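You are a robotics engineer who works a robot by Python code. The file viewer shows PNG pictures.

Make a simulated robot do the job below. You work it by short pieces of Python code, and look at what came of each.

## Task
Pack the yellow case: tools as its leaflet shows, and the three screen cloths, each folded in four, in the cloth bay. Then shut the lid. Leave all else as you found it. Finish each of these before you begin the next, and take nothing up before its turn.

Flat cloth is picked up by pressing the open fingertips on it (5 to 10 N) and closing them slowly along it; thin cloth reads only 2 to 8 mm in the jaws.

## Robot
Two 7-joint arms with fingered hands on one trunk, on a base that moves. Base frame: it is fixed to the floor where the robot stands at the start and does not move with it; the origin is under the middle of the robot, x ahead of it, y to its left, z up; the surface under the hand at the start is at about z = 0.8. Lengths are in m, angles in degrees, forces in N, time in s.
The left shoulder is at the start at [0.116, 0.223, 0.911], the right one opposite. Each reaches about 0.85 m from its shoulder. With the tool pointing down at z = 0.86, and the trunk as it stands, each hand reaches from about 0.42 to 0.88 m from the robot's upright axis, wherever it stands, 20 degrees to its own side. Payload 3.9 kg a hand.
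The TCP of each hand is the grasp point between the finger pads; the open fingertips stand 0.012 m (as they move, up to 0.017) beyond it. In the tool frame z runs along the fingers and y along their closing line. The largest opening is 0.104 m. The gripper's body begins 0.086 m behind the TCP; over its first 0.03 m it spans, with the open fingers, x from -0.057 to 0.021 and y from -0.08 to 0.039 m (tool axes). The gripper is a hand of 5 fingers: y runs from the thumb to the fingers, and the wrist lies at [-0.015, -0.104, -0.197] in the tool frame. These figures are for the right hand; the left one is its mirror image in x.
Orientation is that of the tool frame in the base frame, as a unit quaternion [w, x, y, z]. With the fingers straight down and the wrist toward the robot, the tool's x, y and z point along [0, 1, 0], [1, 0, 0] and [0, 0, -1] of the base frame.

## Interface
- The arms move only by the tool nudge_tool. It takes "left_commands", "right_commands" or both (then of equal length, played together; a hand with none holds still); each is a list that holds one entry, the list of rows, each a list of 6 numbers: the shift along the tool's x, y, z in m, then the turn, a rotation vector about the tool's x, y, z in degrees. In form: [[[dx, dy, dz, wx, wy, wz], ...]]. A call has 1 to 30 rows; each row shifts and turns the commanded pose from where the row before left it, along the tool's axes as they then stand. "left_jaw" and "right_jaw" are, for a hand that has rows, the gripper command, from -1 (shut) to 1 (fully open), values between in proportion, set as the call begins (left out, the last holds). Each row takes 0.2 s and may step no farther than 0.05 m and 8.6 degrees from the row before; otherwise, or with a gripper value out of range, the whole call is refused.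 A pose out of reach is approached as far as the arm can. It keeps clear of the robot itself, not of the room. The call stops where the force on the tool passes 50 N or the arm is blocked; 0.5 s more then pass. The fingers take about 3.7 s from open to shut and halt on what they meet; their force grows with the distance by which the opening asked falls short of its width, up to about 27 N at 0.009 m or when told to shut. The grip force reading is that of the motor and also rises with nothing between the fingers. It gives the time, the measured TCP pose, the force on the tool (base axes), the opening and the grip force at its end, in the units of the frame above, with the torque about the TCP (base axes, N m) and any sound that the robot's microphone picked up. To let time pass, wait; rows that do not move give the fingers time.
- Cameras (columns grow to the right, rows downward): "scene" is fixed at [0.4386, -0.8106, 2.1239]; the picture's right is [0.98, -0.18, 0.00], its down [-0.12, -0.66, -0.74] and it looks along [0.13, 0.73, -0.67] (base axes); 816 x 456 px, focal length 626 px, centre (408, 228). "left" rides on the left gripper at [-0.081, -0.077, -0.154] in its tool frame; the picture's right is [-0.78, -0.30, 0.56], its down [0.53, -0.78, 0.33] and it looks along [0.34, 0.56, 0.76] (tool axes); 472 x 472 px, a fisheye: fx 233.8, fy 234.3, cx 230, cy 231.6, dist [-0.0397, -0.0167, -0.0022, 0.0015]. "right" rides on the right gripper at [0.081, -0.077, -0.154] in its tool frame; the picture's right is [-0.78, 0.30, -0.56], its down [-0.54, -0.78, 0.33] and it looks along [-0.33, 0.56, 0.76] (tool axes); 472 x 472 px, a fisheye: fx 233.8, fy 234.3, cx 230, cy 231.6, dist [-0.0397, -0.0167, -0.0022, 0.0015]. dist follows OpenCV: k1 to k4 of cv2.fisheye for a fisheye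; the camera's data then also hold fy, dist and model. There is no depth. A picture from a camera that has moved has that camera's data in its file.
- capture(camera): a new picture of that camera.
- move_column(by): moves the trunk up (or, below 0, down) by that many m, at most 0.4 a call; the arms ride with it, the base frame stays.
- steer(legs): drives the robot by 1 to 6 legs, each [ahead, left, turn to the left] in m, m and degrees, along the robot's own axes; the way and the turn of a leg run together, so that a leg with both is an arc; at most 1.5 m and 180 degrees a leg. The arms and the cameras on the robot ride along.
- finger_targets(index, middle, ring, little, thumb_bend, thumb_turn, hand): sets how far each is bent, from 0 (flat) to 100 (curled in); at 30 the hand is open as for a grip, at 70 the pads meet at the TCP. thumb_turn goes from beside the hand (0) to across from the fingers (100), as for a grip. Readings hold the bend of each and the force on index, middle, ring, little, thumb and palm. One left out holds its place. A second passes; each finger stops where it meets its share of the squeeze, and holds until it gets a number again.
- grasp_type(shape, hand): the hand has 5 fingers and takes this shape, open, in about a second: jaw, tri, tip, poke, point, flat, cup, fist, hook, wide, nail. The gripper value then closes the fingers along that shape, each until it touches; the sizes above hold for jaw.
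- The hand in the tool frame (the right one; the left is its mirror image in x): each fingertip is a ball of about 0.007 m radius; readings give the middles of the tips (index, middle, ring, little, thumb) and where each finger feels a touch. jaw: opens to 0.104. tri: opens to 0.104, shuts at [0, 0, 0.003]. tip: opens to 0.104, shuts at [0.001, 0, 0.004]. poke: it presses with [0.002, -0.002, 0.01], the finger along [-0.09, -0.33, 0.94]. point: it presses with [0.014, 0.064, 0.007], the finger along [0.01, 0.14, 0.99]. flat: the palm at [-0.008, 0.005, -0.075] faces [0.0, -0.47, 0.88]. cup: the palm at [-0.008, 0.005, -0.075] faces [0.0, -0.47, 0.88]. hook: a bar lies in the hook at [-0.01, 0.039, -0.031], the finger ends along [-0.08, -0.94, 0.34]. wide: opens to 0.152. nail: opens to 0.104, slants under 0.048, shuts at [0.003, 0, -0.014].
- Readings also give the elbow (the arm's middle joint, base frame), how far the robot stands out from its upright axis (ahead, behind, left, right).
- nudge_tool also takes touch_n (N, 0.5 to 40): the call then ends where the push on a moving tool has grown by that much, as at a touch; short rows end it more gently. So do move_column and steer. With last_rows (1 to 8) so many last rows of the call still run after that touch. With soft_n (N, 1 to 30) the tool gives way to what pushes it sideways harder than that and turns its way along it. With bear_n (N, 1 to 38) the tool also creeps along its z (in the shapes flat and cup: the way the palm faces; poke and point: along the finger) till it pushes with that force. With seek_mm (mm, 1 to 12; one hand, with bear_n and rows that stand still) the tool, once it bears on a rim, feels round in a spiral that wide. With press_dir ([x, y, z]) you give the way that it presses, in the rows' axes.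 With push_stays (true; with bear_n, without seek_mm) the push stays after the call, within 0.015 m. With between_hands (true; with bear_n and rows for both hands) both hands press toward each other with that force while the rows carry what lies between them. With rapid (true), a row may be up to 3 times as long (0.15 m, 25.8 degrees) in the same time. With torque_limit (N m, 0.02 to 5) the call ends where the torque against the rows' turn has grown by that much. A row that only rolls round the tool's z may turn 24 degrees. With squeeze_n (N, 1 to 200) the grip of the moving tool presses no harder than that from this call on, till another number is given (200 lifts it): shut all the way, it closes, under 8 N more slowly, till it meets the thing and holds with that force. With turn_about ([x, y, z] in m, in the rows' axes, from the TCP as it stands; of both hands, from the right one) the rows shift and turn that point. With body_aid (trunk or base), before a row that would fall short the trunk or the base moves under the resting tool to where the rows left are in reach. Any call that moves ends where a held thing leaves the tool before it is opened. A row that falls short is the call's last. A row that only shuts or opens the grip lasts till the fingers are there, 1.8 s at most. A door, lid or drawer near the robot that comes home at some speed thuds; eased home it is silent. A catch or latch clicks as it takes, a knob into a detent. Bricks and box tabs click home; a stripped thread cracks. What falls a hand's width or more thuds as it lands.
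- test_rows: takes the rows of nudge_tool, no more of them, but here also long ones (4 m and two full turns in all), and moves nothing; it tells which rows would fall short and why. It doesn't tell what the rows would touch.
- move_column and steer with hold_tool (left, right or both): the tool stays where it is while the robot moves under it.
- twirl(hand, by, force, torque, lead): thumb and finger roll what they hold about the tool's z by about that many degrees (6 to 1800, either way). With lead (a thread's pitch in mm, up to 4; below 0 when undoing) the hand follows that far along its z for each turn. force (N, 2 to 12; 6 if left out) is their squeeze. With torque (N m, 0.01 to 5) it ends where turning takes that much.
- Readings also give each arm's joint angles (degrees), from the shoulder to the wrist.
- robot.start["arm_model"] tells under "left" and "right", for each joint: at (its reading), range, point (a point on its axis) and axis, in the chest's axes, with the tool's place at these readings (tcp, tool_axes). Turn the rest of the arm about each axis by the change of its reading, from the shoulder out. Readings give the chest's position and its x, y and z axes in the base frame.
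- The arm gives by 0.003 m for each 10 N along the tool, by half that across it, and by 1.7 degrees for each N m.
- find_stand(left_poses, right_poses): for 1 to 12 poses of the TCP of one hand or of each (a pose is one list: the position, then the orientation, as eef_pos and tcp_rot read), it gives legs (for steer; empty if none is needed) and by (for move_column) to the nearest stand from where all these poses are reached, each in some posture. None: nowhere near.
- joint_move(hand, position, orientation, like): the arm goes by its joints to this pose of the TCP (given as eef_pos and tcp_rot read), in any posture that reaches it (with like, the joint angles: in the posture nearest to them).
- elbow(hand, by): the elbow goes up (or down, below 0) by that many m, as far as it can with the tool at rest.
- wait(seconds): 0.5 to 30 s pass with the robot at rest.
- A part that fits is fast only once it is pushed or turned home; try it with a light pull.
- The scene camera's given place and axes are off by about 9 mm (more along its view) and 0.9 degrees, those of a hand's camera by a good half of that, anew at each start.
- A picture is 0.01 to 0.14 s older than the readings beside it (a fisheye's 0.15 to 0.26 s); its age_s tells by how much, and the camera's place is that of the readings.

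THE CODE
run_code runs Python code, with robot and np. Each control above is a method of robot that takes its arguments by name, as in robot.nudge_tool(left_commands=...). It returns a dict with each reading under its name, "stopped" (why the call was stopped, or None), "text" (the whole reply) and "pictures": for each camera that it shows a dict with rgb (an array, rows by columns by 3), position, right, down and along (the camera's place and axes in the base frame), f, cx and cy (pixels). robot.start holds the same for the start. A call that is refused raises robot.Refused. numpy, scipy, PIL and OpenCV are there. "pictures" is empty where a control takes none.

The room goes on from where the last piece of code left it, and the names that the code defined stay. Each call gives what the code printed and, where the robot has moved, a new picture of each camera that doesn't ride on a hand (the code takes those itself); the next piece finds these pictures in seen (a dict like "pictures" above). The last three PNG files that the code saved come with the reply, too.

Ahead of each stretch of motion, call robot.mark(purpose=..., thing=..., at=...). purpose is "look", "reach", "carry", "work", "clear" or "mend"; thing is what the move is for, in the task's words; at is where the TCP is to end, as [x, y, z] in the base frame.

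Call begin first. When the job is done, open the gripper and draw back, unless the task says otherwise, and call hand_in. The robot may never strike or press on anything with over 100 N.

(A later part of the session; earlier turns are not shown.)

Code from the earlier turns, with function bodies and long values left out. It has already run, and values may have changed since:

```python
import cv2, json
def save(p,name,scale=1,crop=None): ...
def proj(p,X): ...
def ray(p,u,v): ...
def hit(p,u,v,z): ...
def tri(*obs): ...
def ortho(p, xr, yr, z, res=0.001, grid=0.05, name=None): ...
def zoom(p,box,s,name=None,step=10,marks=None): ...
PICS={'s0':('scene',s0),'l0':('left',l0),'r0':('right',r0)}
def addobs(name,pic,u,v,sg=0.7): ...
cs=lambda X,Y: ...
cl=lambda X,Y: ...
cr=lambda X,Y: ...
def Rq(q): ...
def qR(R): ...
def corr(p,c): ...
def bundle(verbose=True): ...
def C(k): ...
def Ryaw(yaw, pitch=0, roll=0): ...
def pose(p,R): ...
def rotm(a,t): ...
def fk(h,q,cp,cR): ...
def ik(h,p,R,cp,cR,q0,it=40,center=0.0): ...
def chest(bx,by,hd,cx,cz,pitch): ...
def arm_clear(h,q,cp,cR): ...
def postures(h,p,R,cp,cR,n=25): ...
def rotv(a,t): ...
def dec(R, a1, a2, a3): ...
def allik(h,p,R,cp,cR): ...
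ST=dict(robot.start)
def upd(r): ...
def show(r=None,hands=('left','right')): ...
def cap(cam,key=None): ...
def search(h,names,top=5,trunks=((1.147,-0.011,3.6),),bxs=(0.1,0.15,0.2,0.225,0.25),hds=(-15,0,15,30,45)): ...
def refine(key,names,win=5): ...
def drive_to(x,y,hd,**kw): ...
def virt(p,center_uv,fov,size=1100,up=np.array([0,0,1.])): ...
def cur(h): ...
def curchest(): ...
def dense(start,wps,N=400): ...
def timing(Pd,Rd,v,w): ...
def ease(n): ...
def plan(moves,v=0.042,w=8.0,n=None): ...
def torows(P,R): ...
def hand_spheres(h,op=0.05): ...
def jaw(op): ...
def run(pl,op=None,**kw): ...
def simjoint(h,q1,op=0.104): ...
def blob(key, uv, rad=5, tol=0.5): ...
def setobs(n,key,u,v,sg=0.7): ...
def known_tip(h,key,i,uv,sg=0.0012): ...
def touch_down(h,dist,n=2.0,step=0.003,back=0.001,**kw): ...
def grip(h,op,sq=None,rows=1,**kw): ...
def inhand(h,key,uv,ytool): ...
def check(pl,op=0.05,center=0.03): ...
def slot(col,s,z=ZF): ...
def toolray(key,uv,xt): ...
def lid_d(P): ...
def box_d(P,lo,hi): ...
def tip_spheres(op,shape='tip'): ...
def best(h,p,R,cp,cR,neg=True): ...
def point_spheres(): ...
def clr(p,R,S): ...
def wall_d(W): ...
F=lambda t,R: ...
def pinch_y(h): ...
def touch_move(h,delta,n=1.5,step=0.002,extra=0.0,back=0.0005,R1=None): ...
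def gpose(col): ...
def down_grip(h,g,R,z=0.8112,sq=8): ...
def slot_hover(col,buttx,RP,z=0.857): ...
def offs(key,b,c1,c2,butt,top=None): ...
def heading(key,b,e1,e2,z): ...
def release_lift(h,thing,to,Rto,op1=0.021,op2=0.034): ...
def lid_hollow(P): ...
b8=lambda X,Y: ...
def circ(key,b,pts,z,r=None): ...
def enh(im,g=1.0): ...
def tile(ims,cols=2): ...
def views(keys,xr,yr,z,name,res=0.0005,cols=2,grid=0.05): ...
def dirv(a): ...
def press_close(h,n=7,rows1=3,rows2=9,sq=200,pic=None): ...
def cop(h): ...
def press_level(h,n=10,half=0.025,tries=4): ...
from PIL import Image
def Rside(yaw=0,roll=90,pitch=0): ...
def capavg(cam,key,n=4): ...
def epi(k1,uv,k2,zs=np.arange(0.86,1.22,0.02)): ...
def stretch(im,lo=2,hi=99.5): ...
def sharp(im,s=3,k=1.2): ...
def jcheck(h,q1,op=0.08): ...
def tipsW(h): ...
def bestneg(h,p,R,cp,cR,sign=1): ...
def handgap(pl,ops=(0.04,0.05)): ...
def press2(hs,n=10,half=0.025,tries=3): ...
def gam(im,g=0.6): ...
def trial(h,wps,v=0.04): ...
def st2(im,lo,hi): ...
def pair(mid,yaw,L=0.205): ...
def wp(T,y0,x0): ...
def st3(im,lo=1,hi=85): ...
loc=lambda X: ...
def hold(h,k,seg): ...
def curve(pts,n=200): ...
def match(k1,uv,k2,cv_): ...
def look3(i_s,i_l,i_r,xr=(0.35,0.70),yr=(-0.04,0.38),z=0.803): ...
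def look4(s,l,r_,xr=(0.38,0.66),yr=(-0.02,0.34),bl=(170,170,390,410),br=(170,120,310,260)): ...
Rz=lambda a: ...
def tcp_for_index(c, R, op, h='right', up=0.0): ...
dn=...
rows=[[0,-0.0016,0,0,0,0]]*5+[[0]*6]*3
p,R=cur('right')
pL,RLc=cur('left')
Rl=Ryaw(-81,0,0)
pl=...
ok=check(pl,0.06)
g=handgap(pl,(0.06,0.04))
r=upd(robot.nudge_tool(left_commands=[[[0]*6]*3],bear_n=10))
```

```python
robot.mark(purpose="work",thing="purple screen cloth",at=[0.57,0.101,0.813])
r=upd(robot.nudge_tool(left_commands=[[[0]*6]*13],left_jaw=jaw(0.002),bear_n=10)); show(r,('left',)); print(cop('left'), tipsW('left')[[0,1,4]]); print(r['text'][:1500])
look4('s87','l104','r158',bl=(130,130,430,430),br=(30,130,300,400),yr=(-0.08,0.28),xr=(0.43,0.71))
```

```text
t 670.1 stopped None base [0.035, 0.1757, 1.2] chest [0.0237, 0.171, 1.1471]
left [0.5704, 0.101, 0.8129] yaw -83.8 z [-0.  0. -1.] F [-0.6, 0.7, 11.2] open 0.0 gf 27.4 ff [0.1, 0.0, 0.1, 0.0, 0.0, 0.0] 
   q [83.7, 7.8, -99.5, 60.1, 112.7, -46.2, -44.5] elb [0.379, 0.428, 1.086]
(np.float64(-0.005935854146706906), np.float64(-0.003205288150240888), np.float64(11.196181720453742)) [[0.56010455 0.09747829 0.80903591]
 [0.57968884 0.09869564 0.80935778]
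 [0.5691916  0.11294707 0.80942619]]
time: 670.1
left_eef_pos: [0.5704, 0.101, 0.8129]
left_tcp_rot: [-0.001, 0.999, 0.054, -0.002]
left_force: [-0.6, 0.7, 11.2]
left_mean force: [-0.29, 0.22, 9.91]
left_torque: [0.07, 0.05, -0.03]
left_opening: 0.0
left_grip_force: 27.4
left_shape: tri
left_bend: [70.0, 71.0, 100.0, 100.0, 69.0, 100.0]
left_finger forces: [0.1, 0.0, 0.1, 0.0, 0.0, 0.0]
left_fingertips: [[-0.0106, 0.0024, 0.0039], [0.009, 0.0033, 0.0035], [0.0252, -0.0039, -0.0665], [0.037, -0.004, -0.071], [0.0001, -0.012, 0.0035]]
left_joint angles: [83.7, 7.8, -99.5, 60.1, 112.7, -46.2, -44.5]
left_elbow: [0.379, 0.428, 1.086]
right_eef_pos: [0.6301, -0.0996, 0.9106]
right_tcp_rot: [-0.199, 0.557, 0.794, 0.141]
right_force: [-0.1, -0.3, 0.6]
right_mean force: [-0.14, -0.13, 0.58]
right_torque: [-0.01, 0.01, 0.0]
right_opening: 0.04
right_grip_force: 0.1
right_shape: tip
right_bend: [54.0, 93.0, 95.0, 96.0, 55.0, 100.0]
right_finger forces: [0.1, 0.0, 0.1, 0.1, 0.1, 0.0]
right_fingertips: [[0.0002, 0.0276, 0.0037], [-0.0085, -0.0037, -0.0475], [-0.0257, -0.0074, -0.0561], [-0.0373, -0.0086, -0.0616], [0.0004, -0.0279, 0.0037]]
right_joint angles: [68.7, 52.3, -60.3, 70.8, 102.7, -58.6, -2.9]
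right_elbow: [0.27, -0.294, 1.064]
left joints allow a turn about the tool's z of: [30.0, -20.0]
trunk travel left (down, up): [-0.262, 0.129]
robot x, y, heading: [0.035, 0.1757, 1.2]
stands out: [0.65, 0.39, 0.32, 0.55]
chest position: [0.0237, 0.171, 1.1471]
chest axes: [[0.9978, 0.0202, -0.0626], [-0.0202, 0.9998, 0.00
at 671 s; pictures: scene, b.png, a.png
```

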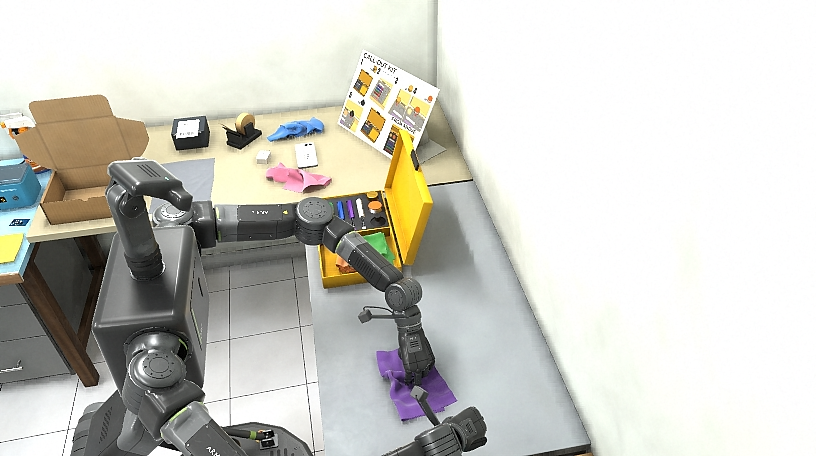

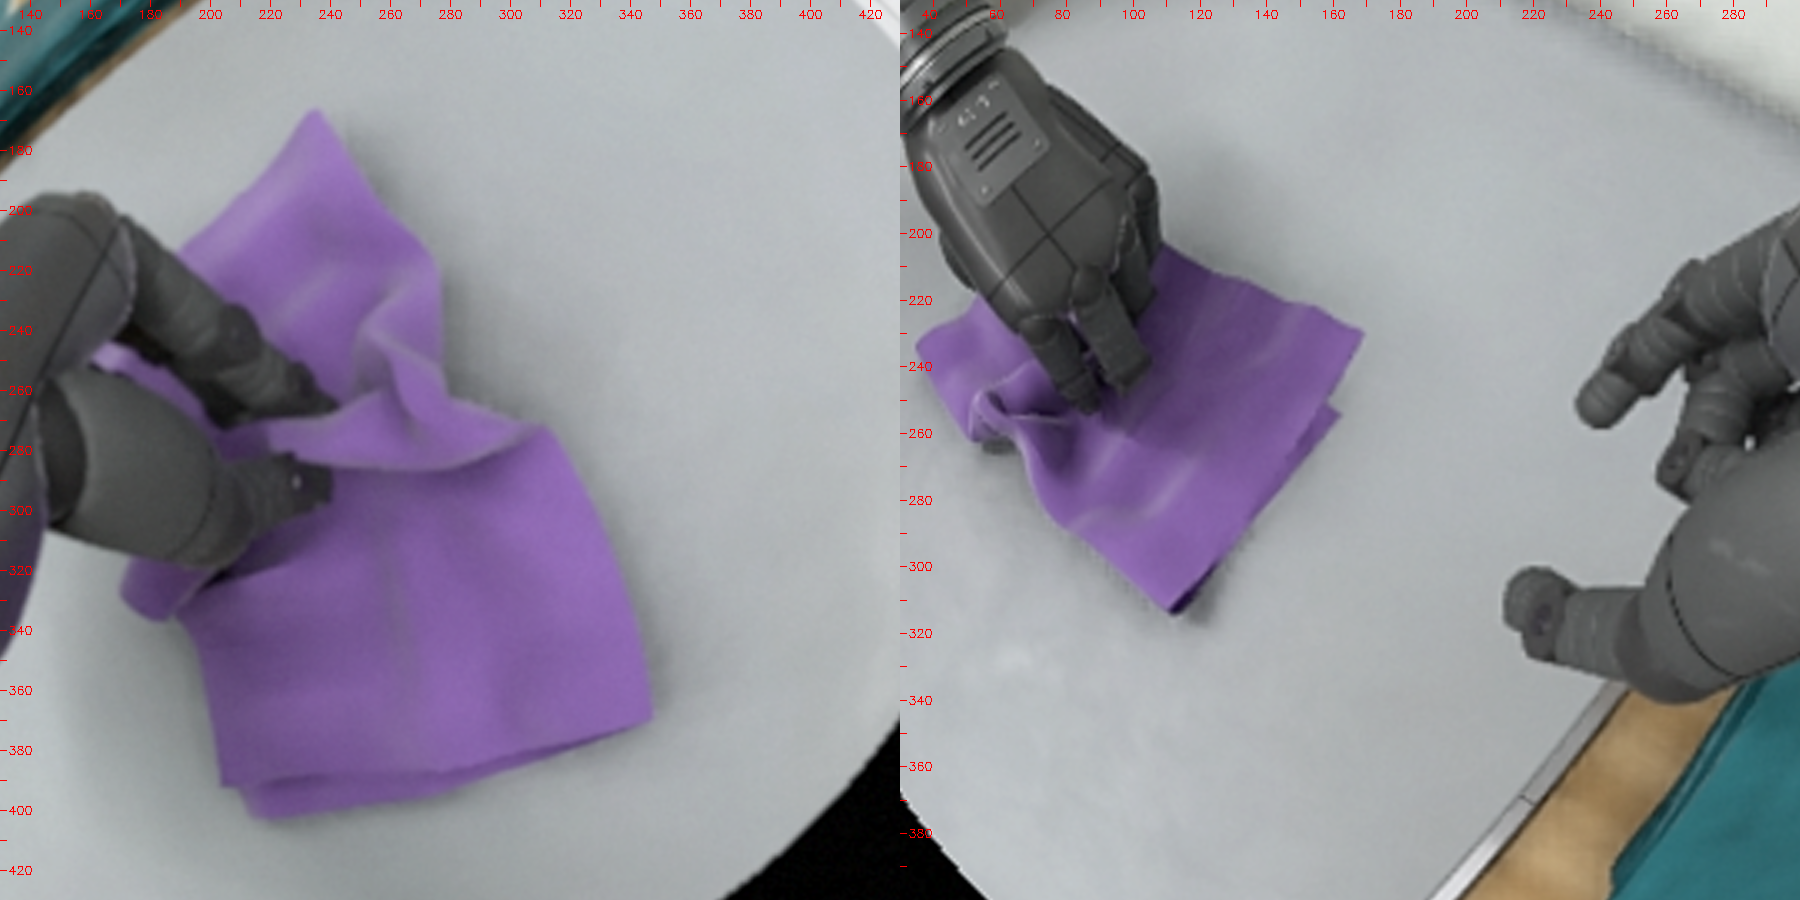

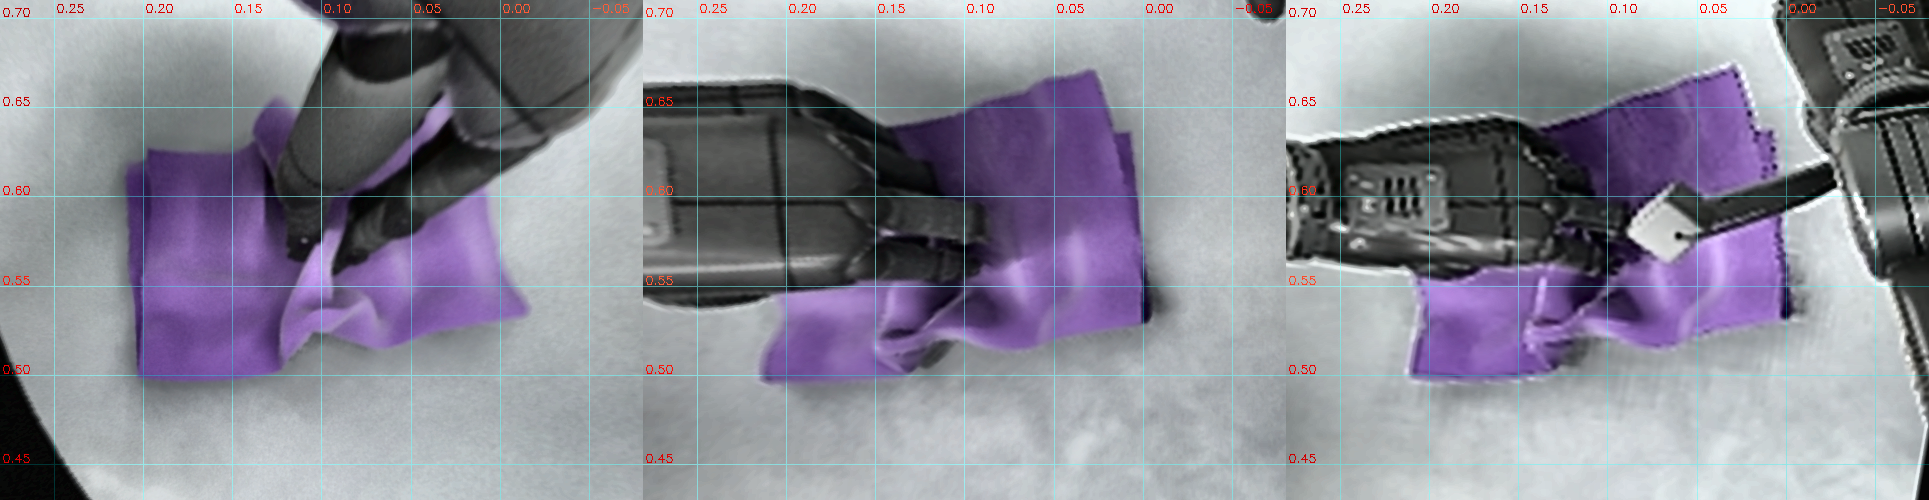

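```python
robot.mark(purpose="work",thing="purple screen cloth",at=[0.57,0.105,0.885])
pl=plan({'left':[(np.array([0.570,0.104,0.885]),Ryaw(-84,0,0))]},v=0.012,w=5)
r=run(pl); show(r,('left',)); print(ST['left_fingertips'])
look4('s88','l105','r159',bl=(150,160,400,410),br=(20,150,220,350),yr=(-0.08,0.28),xr=(0.43,0.71))
```

```text
t 673.5 stopped stopped in row 8 (left hand): the force on the tool passed its limit at 74 N (the readings are from after the stop); the commanded pose is now the measured one base [0.035, 0.1757, 1.2] chest [0.025, 0.171, 1.147]
left [0.5694, 0.1047, 0.8767] yaw -84.0 z [ 0.  0. -1.] F [-4.1, -31.9, -2.8] open 0.0 gf 26.9 ff [0.0, 0.0, 0.1, 0.0, 0.0, 0.1] 
   q [90.4, 10.5, -98.2, 66.2, 113.3, -49.7, -39.3] elb [0.382, 0.443, 1.125]
[[-0.0106, 0.0024, 0.0039], [0.0096, 0.0024, 0.0039], [0.0252, -0.0039, -0.0665], [0.037, -0.004, -0.071], [0.0001, -0.012, 0.0035]]
at 675 s; hardest force stop 74 N; pictures: scene, b.png, a.png
```

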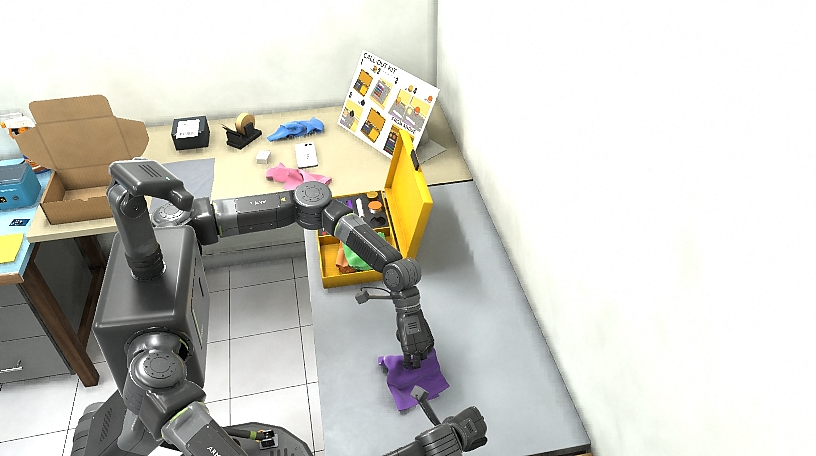

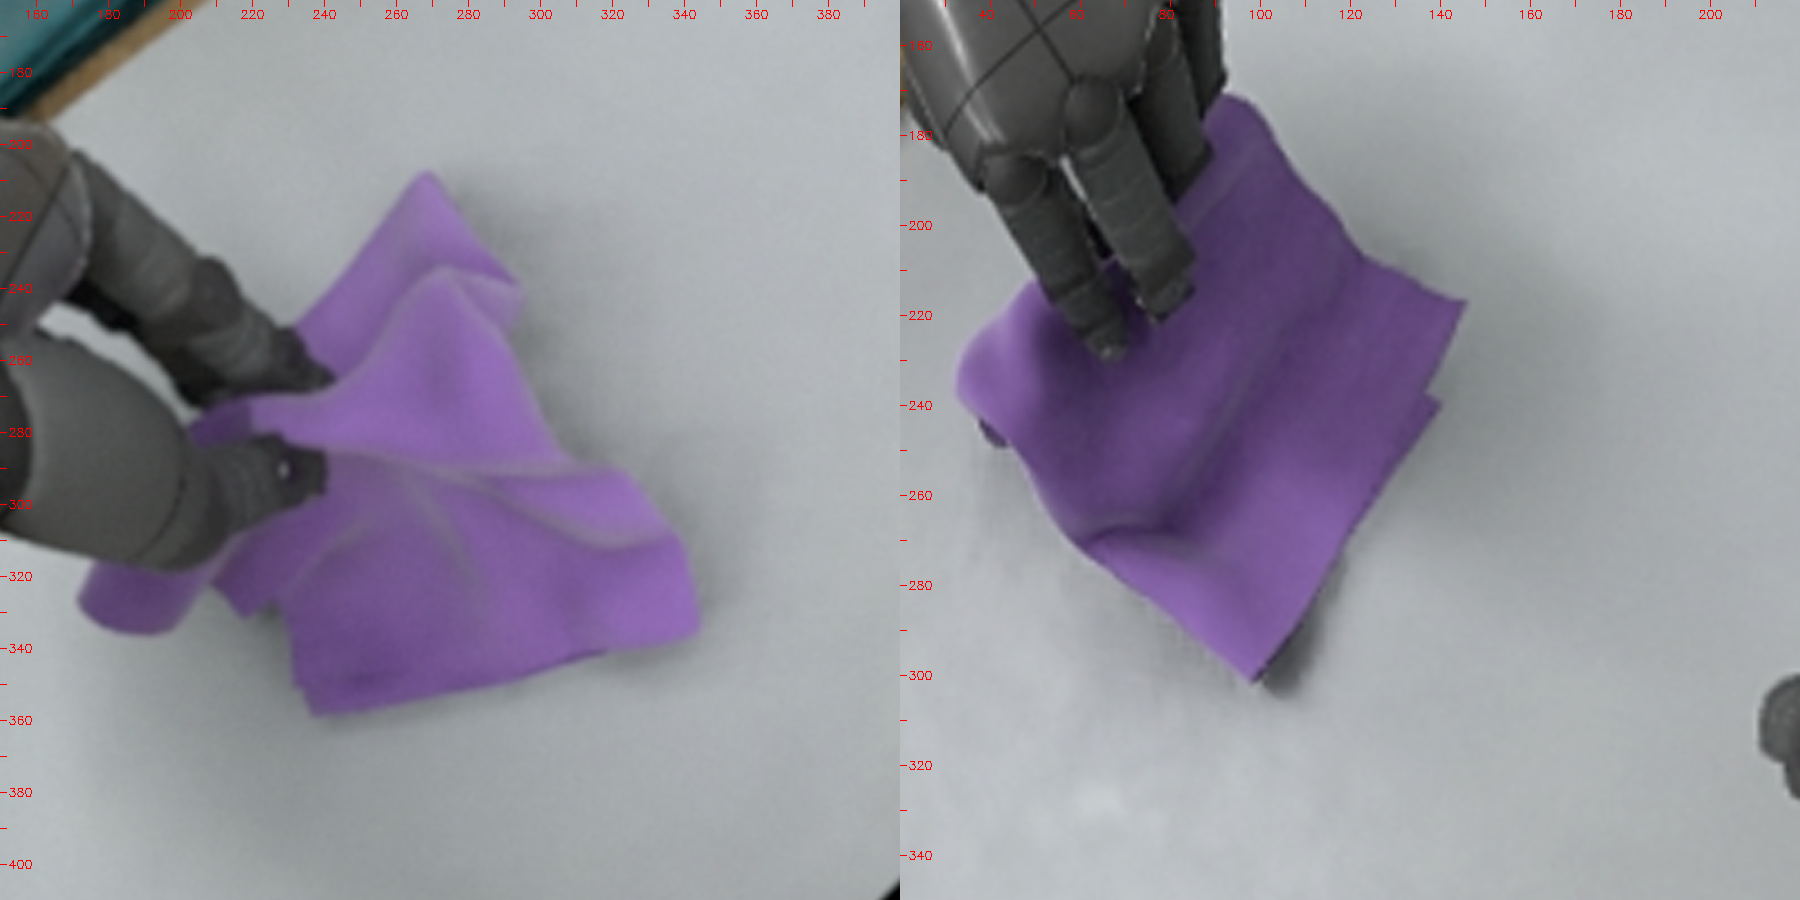

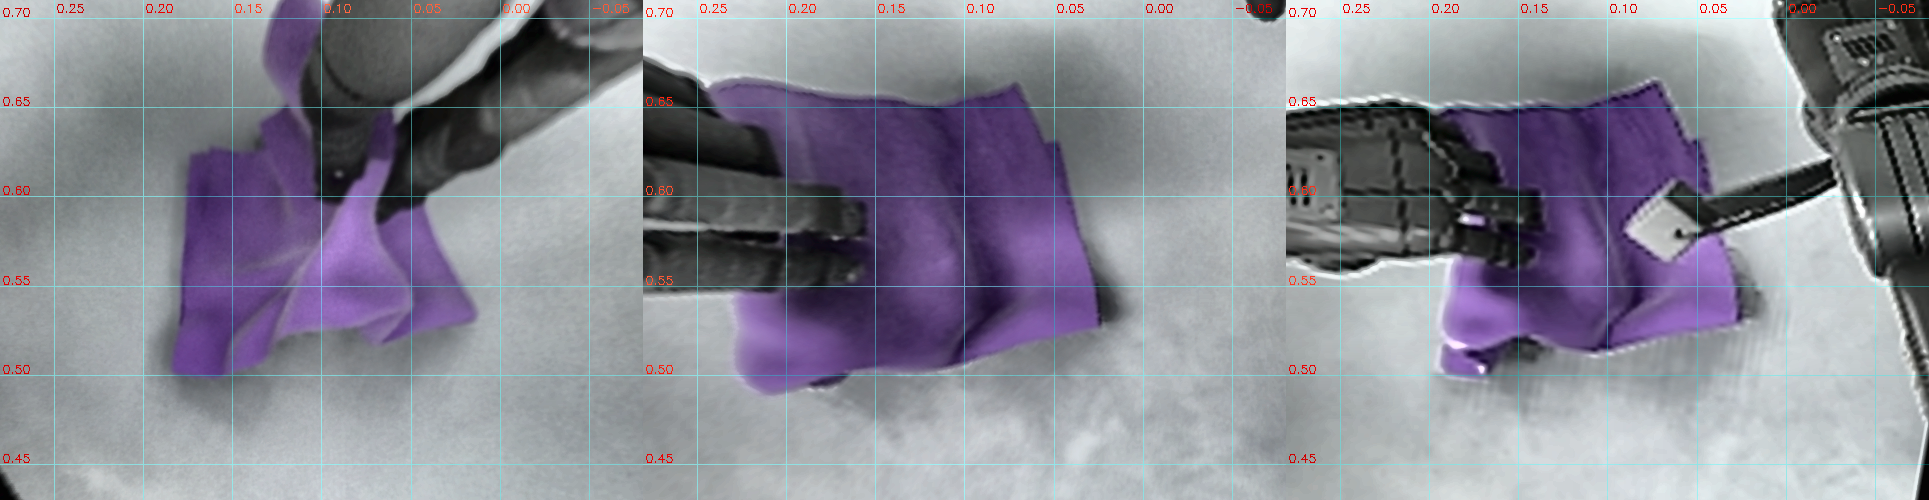

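```python
print(r['text'][:900])
for i in range(2):
    r=upd(robot.wait(seconds=0.5)); print({k:r[k] for k in r if 'force' in k or 'torque' in k}, r['left_eef_pos'], r.get('sound'))
capavg('left','l106',1); capavg('right','r160',1); capavg('scene','s89',1)
Image.fromarray(tile([cv2.resize(gam(PICS[k][1]['rgb'],0.7),None,fx=2,fy=2,interpolation=cv2.INTER_CUBIC) for k in ('l106','r160')],2)).save('b.png')
zoom(gam(PICS['s89'][1]['rgb'],0.6),(330,240,500,456),5,'a.png',step=20)
```

```text
time: 673.5
left_eef_pos: [0.5694, 0.1047, 0.8767]
left_tcp_rot: [-0.002, 0.999, 0.052, 0.001]
left_force: [-4.1, -31.9, -2.8]
left_torque: [-0.14, 0.07, -0.24]
left_opening: 0.0
left_grip_force: 26.9
left_shape: tri
left_bend: [69.0, 71.0, 100.0, 100.0, 69.0, 100.0]
left_finger forces: [0.0, 0.0, 0.1, 0.0, 0.0, 0.1]
left_fingertips: [[-0.0106, 0.0024, 0.0039], [0.0096, 0.0024, 0.0039], [0.0252, -0.0039, -0.0665], [0.037, -0.004, -0.071], [0.0001, -0.012, 0.0035]]
left_joint angles: [90.4, 10.5, -98.2, 66.2, 113.3, -49.7, -39.3]
left_elbow: [0.382, 0.443, 1.125]
right_eef_pos: [0.6306, -0.0995, 0.9108]
right_tcp_rot: [-0.199, 0.557, 0.794, 0.141]
right_force: [0.1, -0.2, 0.6]
right_torque: [-0.03, 0.03, 0.02]
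right_opening: 0.04
right_grip_force: 0.1
right_shape: tip
right_bend: [54.0, 93.0, 95.0, 96.0, 55.0, 100.0]
right_finger forces: [0.0, 0.1, 0.0, 0.0, 0.1, 0.0]
right_fingertips: [[
{'left_force': [0.1, 0.1, -0.6], 'left_mean force': [0.19, 0.12, -0.57], 'left_torque': [-0.05, 0.01, 0.0], 'left_grip_force': 26.4, 'left_finger forces': [0.0, 0.1, 0.1, 0.0, 0.1, 0.0], 'right_force': [0.0, -0.3, 0.5], 'right_mean force': [-0.06, -0.13, 0.52], 'right_torque': [-0.02, 0.02, 0.01], 'right_grip_force': 0.1, 'right_finger forces': [0.1, 0.0, 0.1, 0.1, 0.0, 0.0]} [0.5691, 0.1045, 0.8768] None
{'left_force': [0.1, -0.1, -0.7], 'left_mean force': [0.18, 0.12, -0.54], 'left_torque': [-0.02, 0.02, 0.01], 'left_grip_force': 27.0, 'left_finger forces': [0.0, 0.0, 0.0, 0.0, 0.1, 0.1], 'right_force': [0.0, 0.0, 0.4], 'right_mean force': [-0.06, -0.11, 0.52], 'right_torque': [-0.03, 0.01, 0.0], 'right_grip_force': 0.0, 'right_finger forces': [0.0, 0.1, 0.0, 0.0, 0.0, 0.0]} [0.5691, 0.1045, 0.8768] None
at 676 s; pictures: scene, b.png, a.png
```

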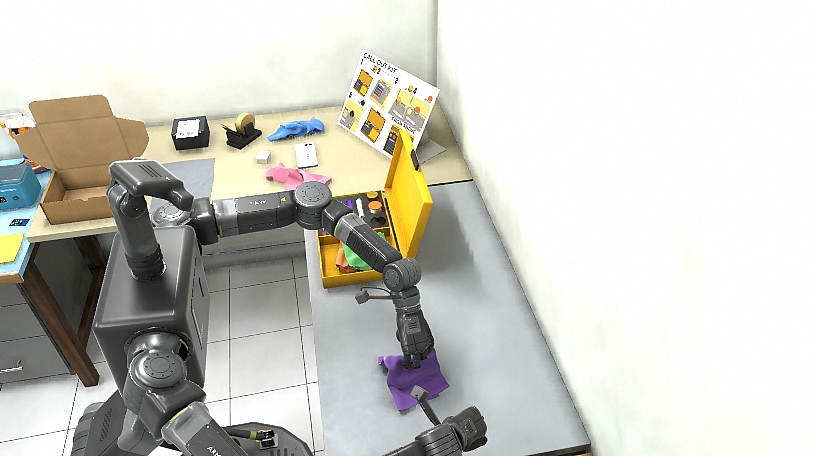

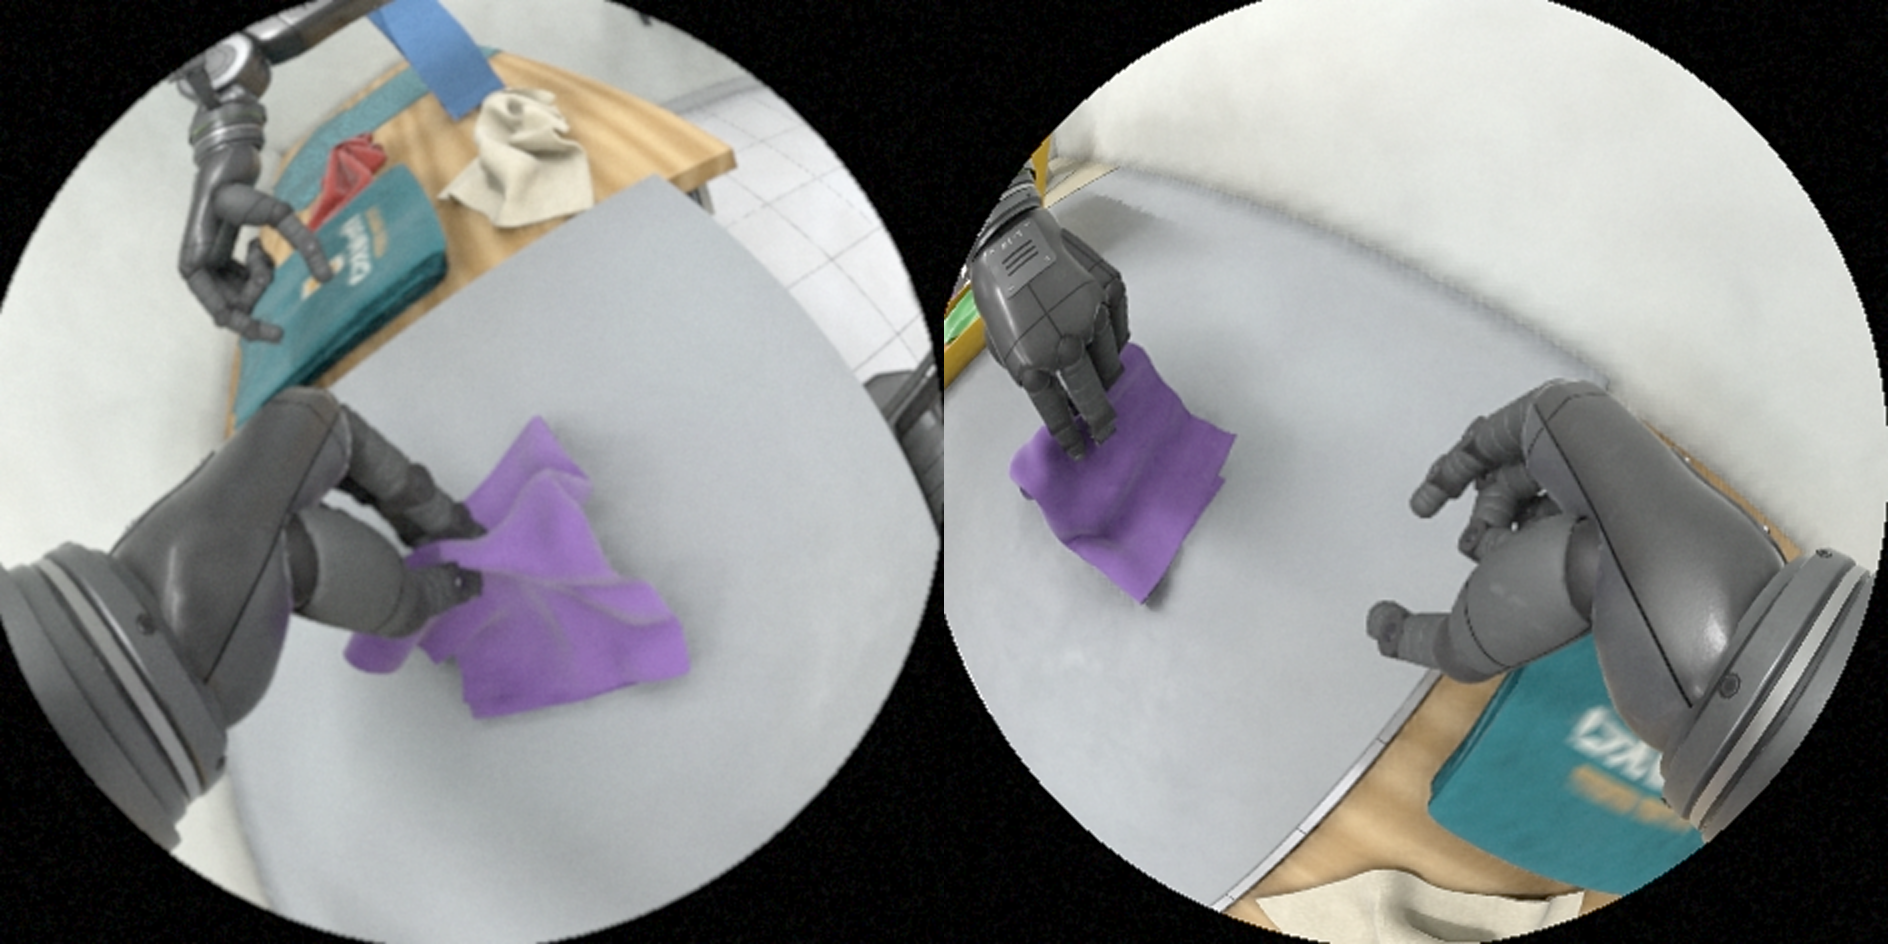

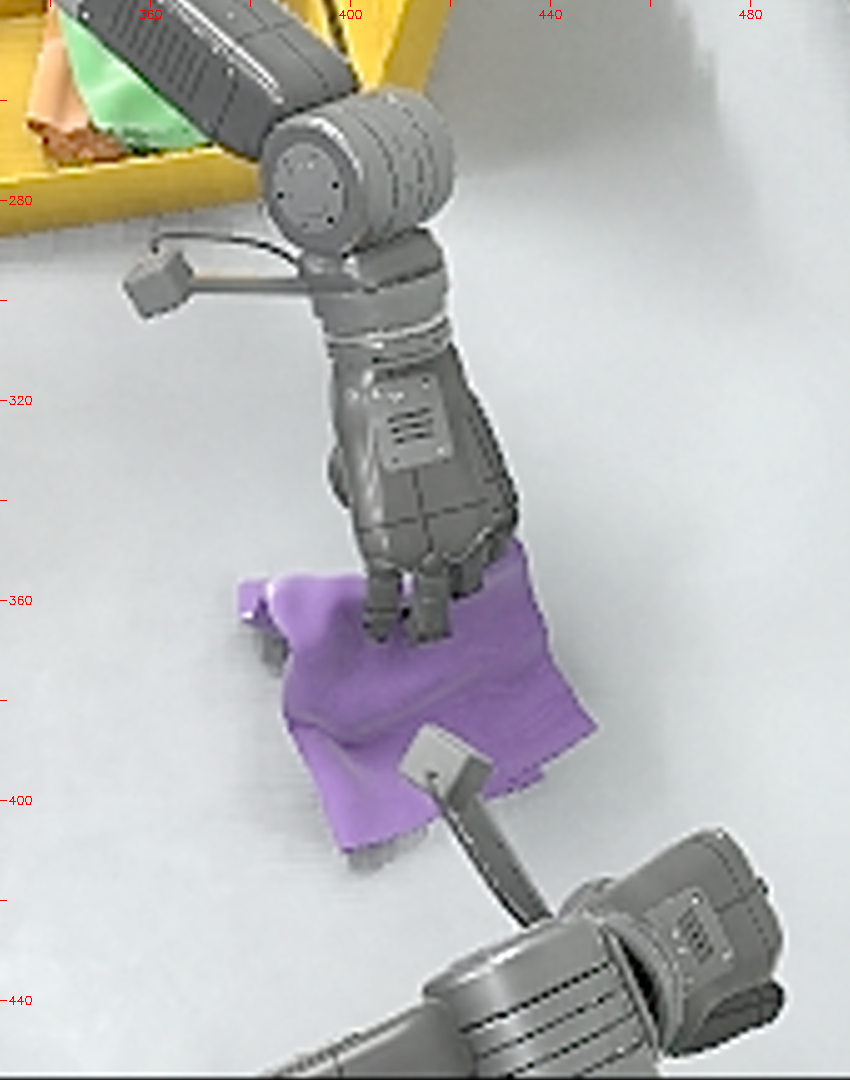

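```python
robot.mark(purpose="work",thing="purple screen cloth",at=[0.568,0.108,0.90])
pl=plan({'left':[(np.array([0.568,0.108,0.90]),Ryaw(-84,0,0))]},v=0.008,w=5)
pl={'left':hold('left',2,pl['left'])}
r=run(pl,squeeze_n=12); show(r,('left',)); print(ST['left_fingertips'])
look4('s90','l107','r161',bl=(150,160,400,410),br=(20,130,220,330),yr=(-0.08,0.28),xr=(0.43,0.71))
```

```text
t 677.3 stopped None base [0.035, 0.1757, 1.2] chest [0.025, 0.1709, 1.147]
left [0.5685, 0.1077, 0.9002] yaw -84.0 z [ 0.  0. -1.] F [0.5, 0.4, -0.3] open 0.0 gf 11.7 ff [0.0, 0.0, 0.0, 0.1, 0.0, 0.0] 
   q [92.5, 11.5, -97.1, 67.8, 113.3, -51.5, -37.8] elb [0.382, 0.449, 1.137]
[[-0.0107, 0.0013, 0.0041], [0.0062, 0.0028, 0.0044], [0.0252, -0.0039, -0.0665], [0.037, -0.004, -0.071], [0.0005, -0.013, 0.0038]]
at 678 s; pictures: scene, b.png, a.png
```

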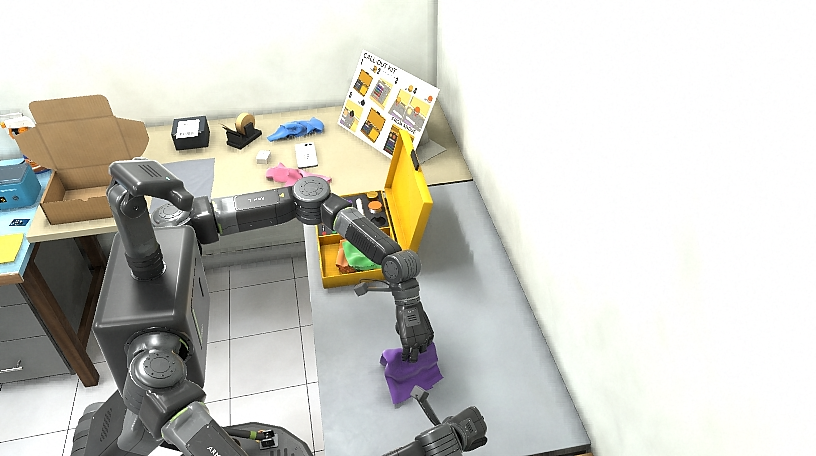

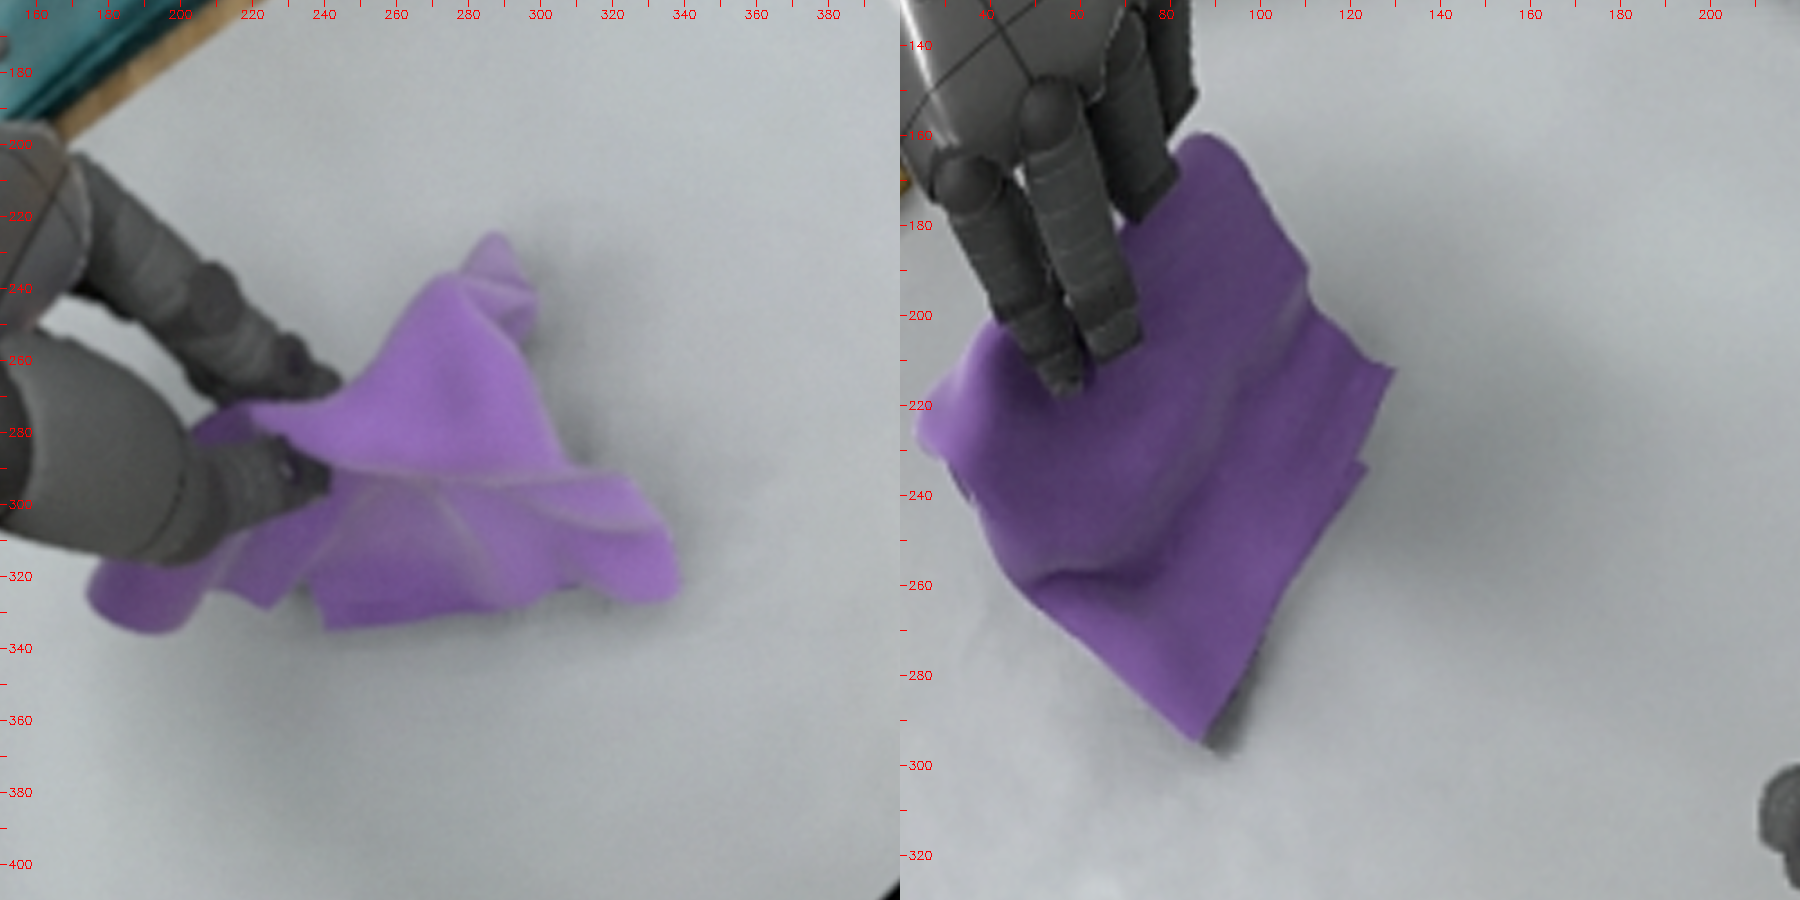

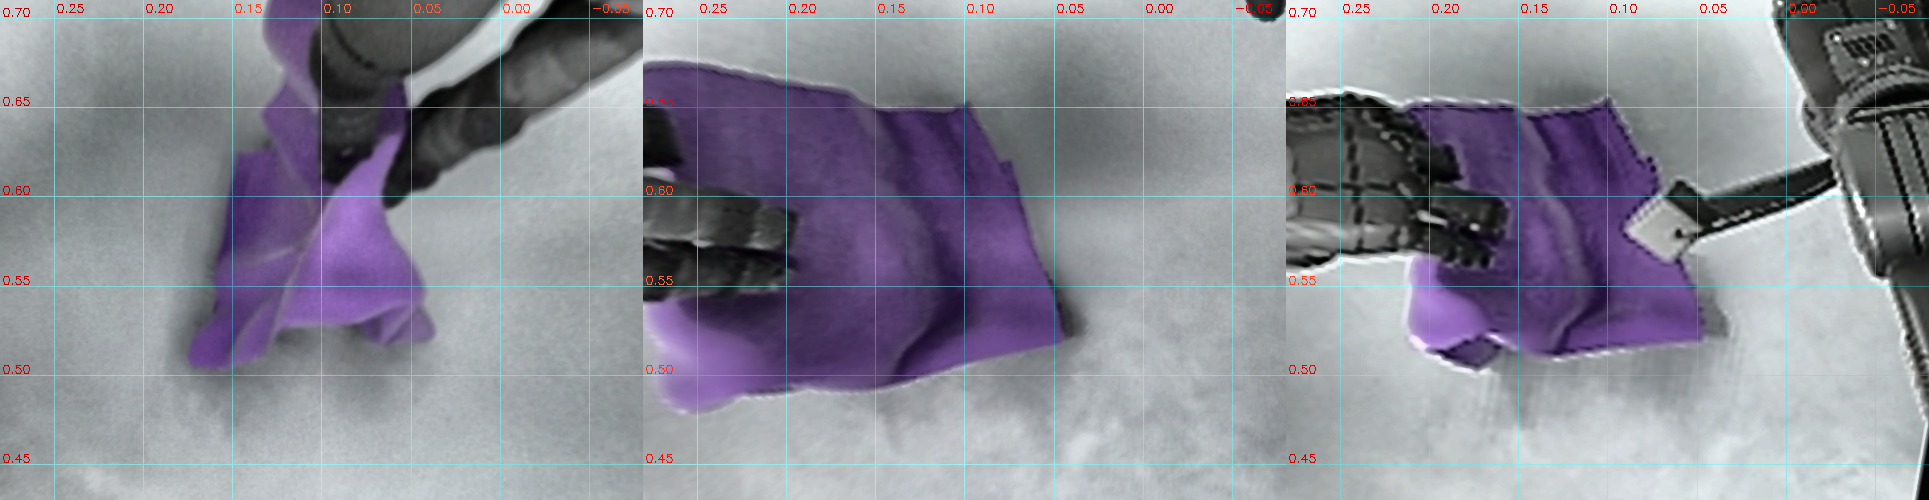

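```python
robot.mark(purpose="work",thing="purple screen cloth",at=[0.555,0.125,0.945])
pl=plan({'left':[(np.array([0.566,0.111,0.925]),Ryaw(-85,0,0)),(np.array([0.555,0.125,0.945]),Ryaw(-88,0,0))]},v=0.01,w=5)
r=run(pl); show(r,('left',)); print(ST['left_fingertips'])
look4('s91','l108','r162',bl=(150,160,400,410),br=(0,110,200,310),yr=(-0.04,0.32),xr=(0.43,0.71))
zoom(gam(PICS['s91'][1]['rgb'],0.6),(360,310,470,420),8,'c.png',step=10)
```

```text
t 679.4 stopped None base [0.035, 0.1757, 1.2] chest [0.0249, 0.1711, 1.1474]
left [0.5546, 0.1255, 0.9446] yaw -87.8 z [-0. -0. -1.] F [0.1, -0.3, -0.7] open 0.0 gf 12.0 ff [0.0, 0.0, 0.0, 0.0, 0.0, 0.0] 
   q [96.1, 15.4, -94.8, 72.6, 116.3, -56.3, -39.5] elb [0.377, 0.471, 1.159]
[[-0.0107, 0.0013, 0.0041], [0.0062, 0.0028, 0.0044], [0.0252, -0.0039, -0.0665], [0.037, -0.004, -0.071], [0.0005, -0.013, 0.0038]]
at 680 s; pictures: scene, b.png, a.png, c.png
```

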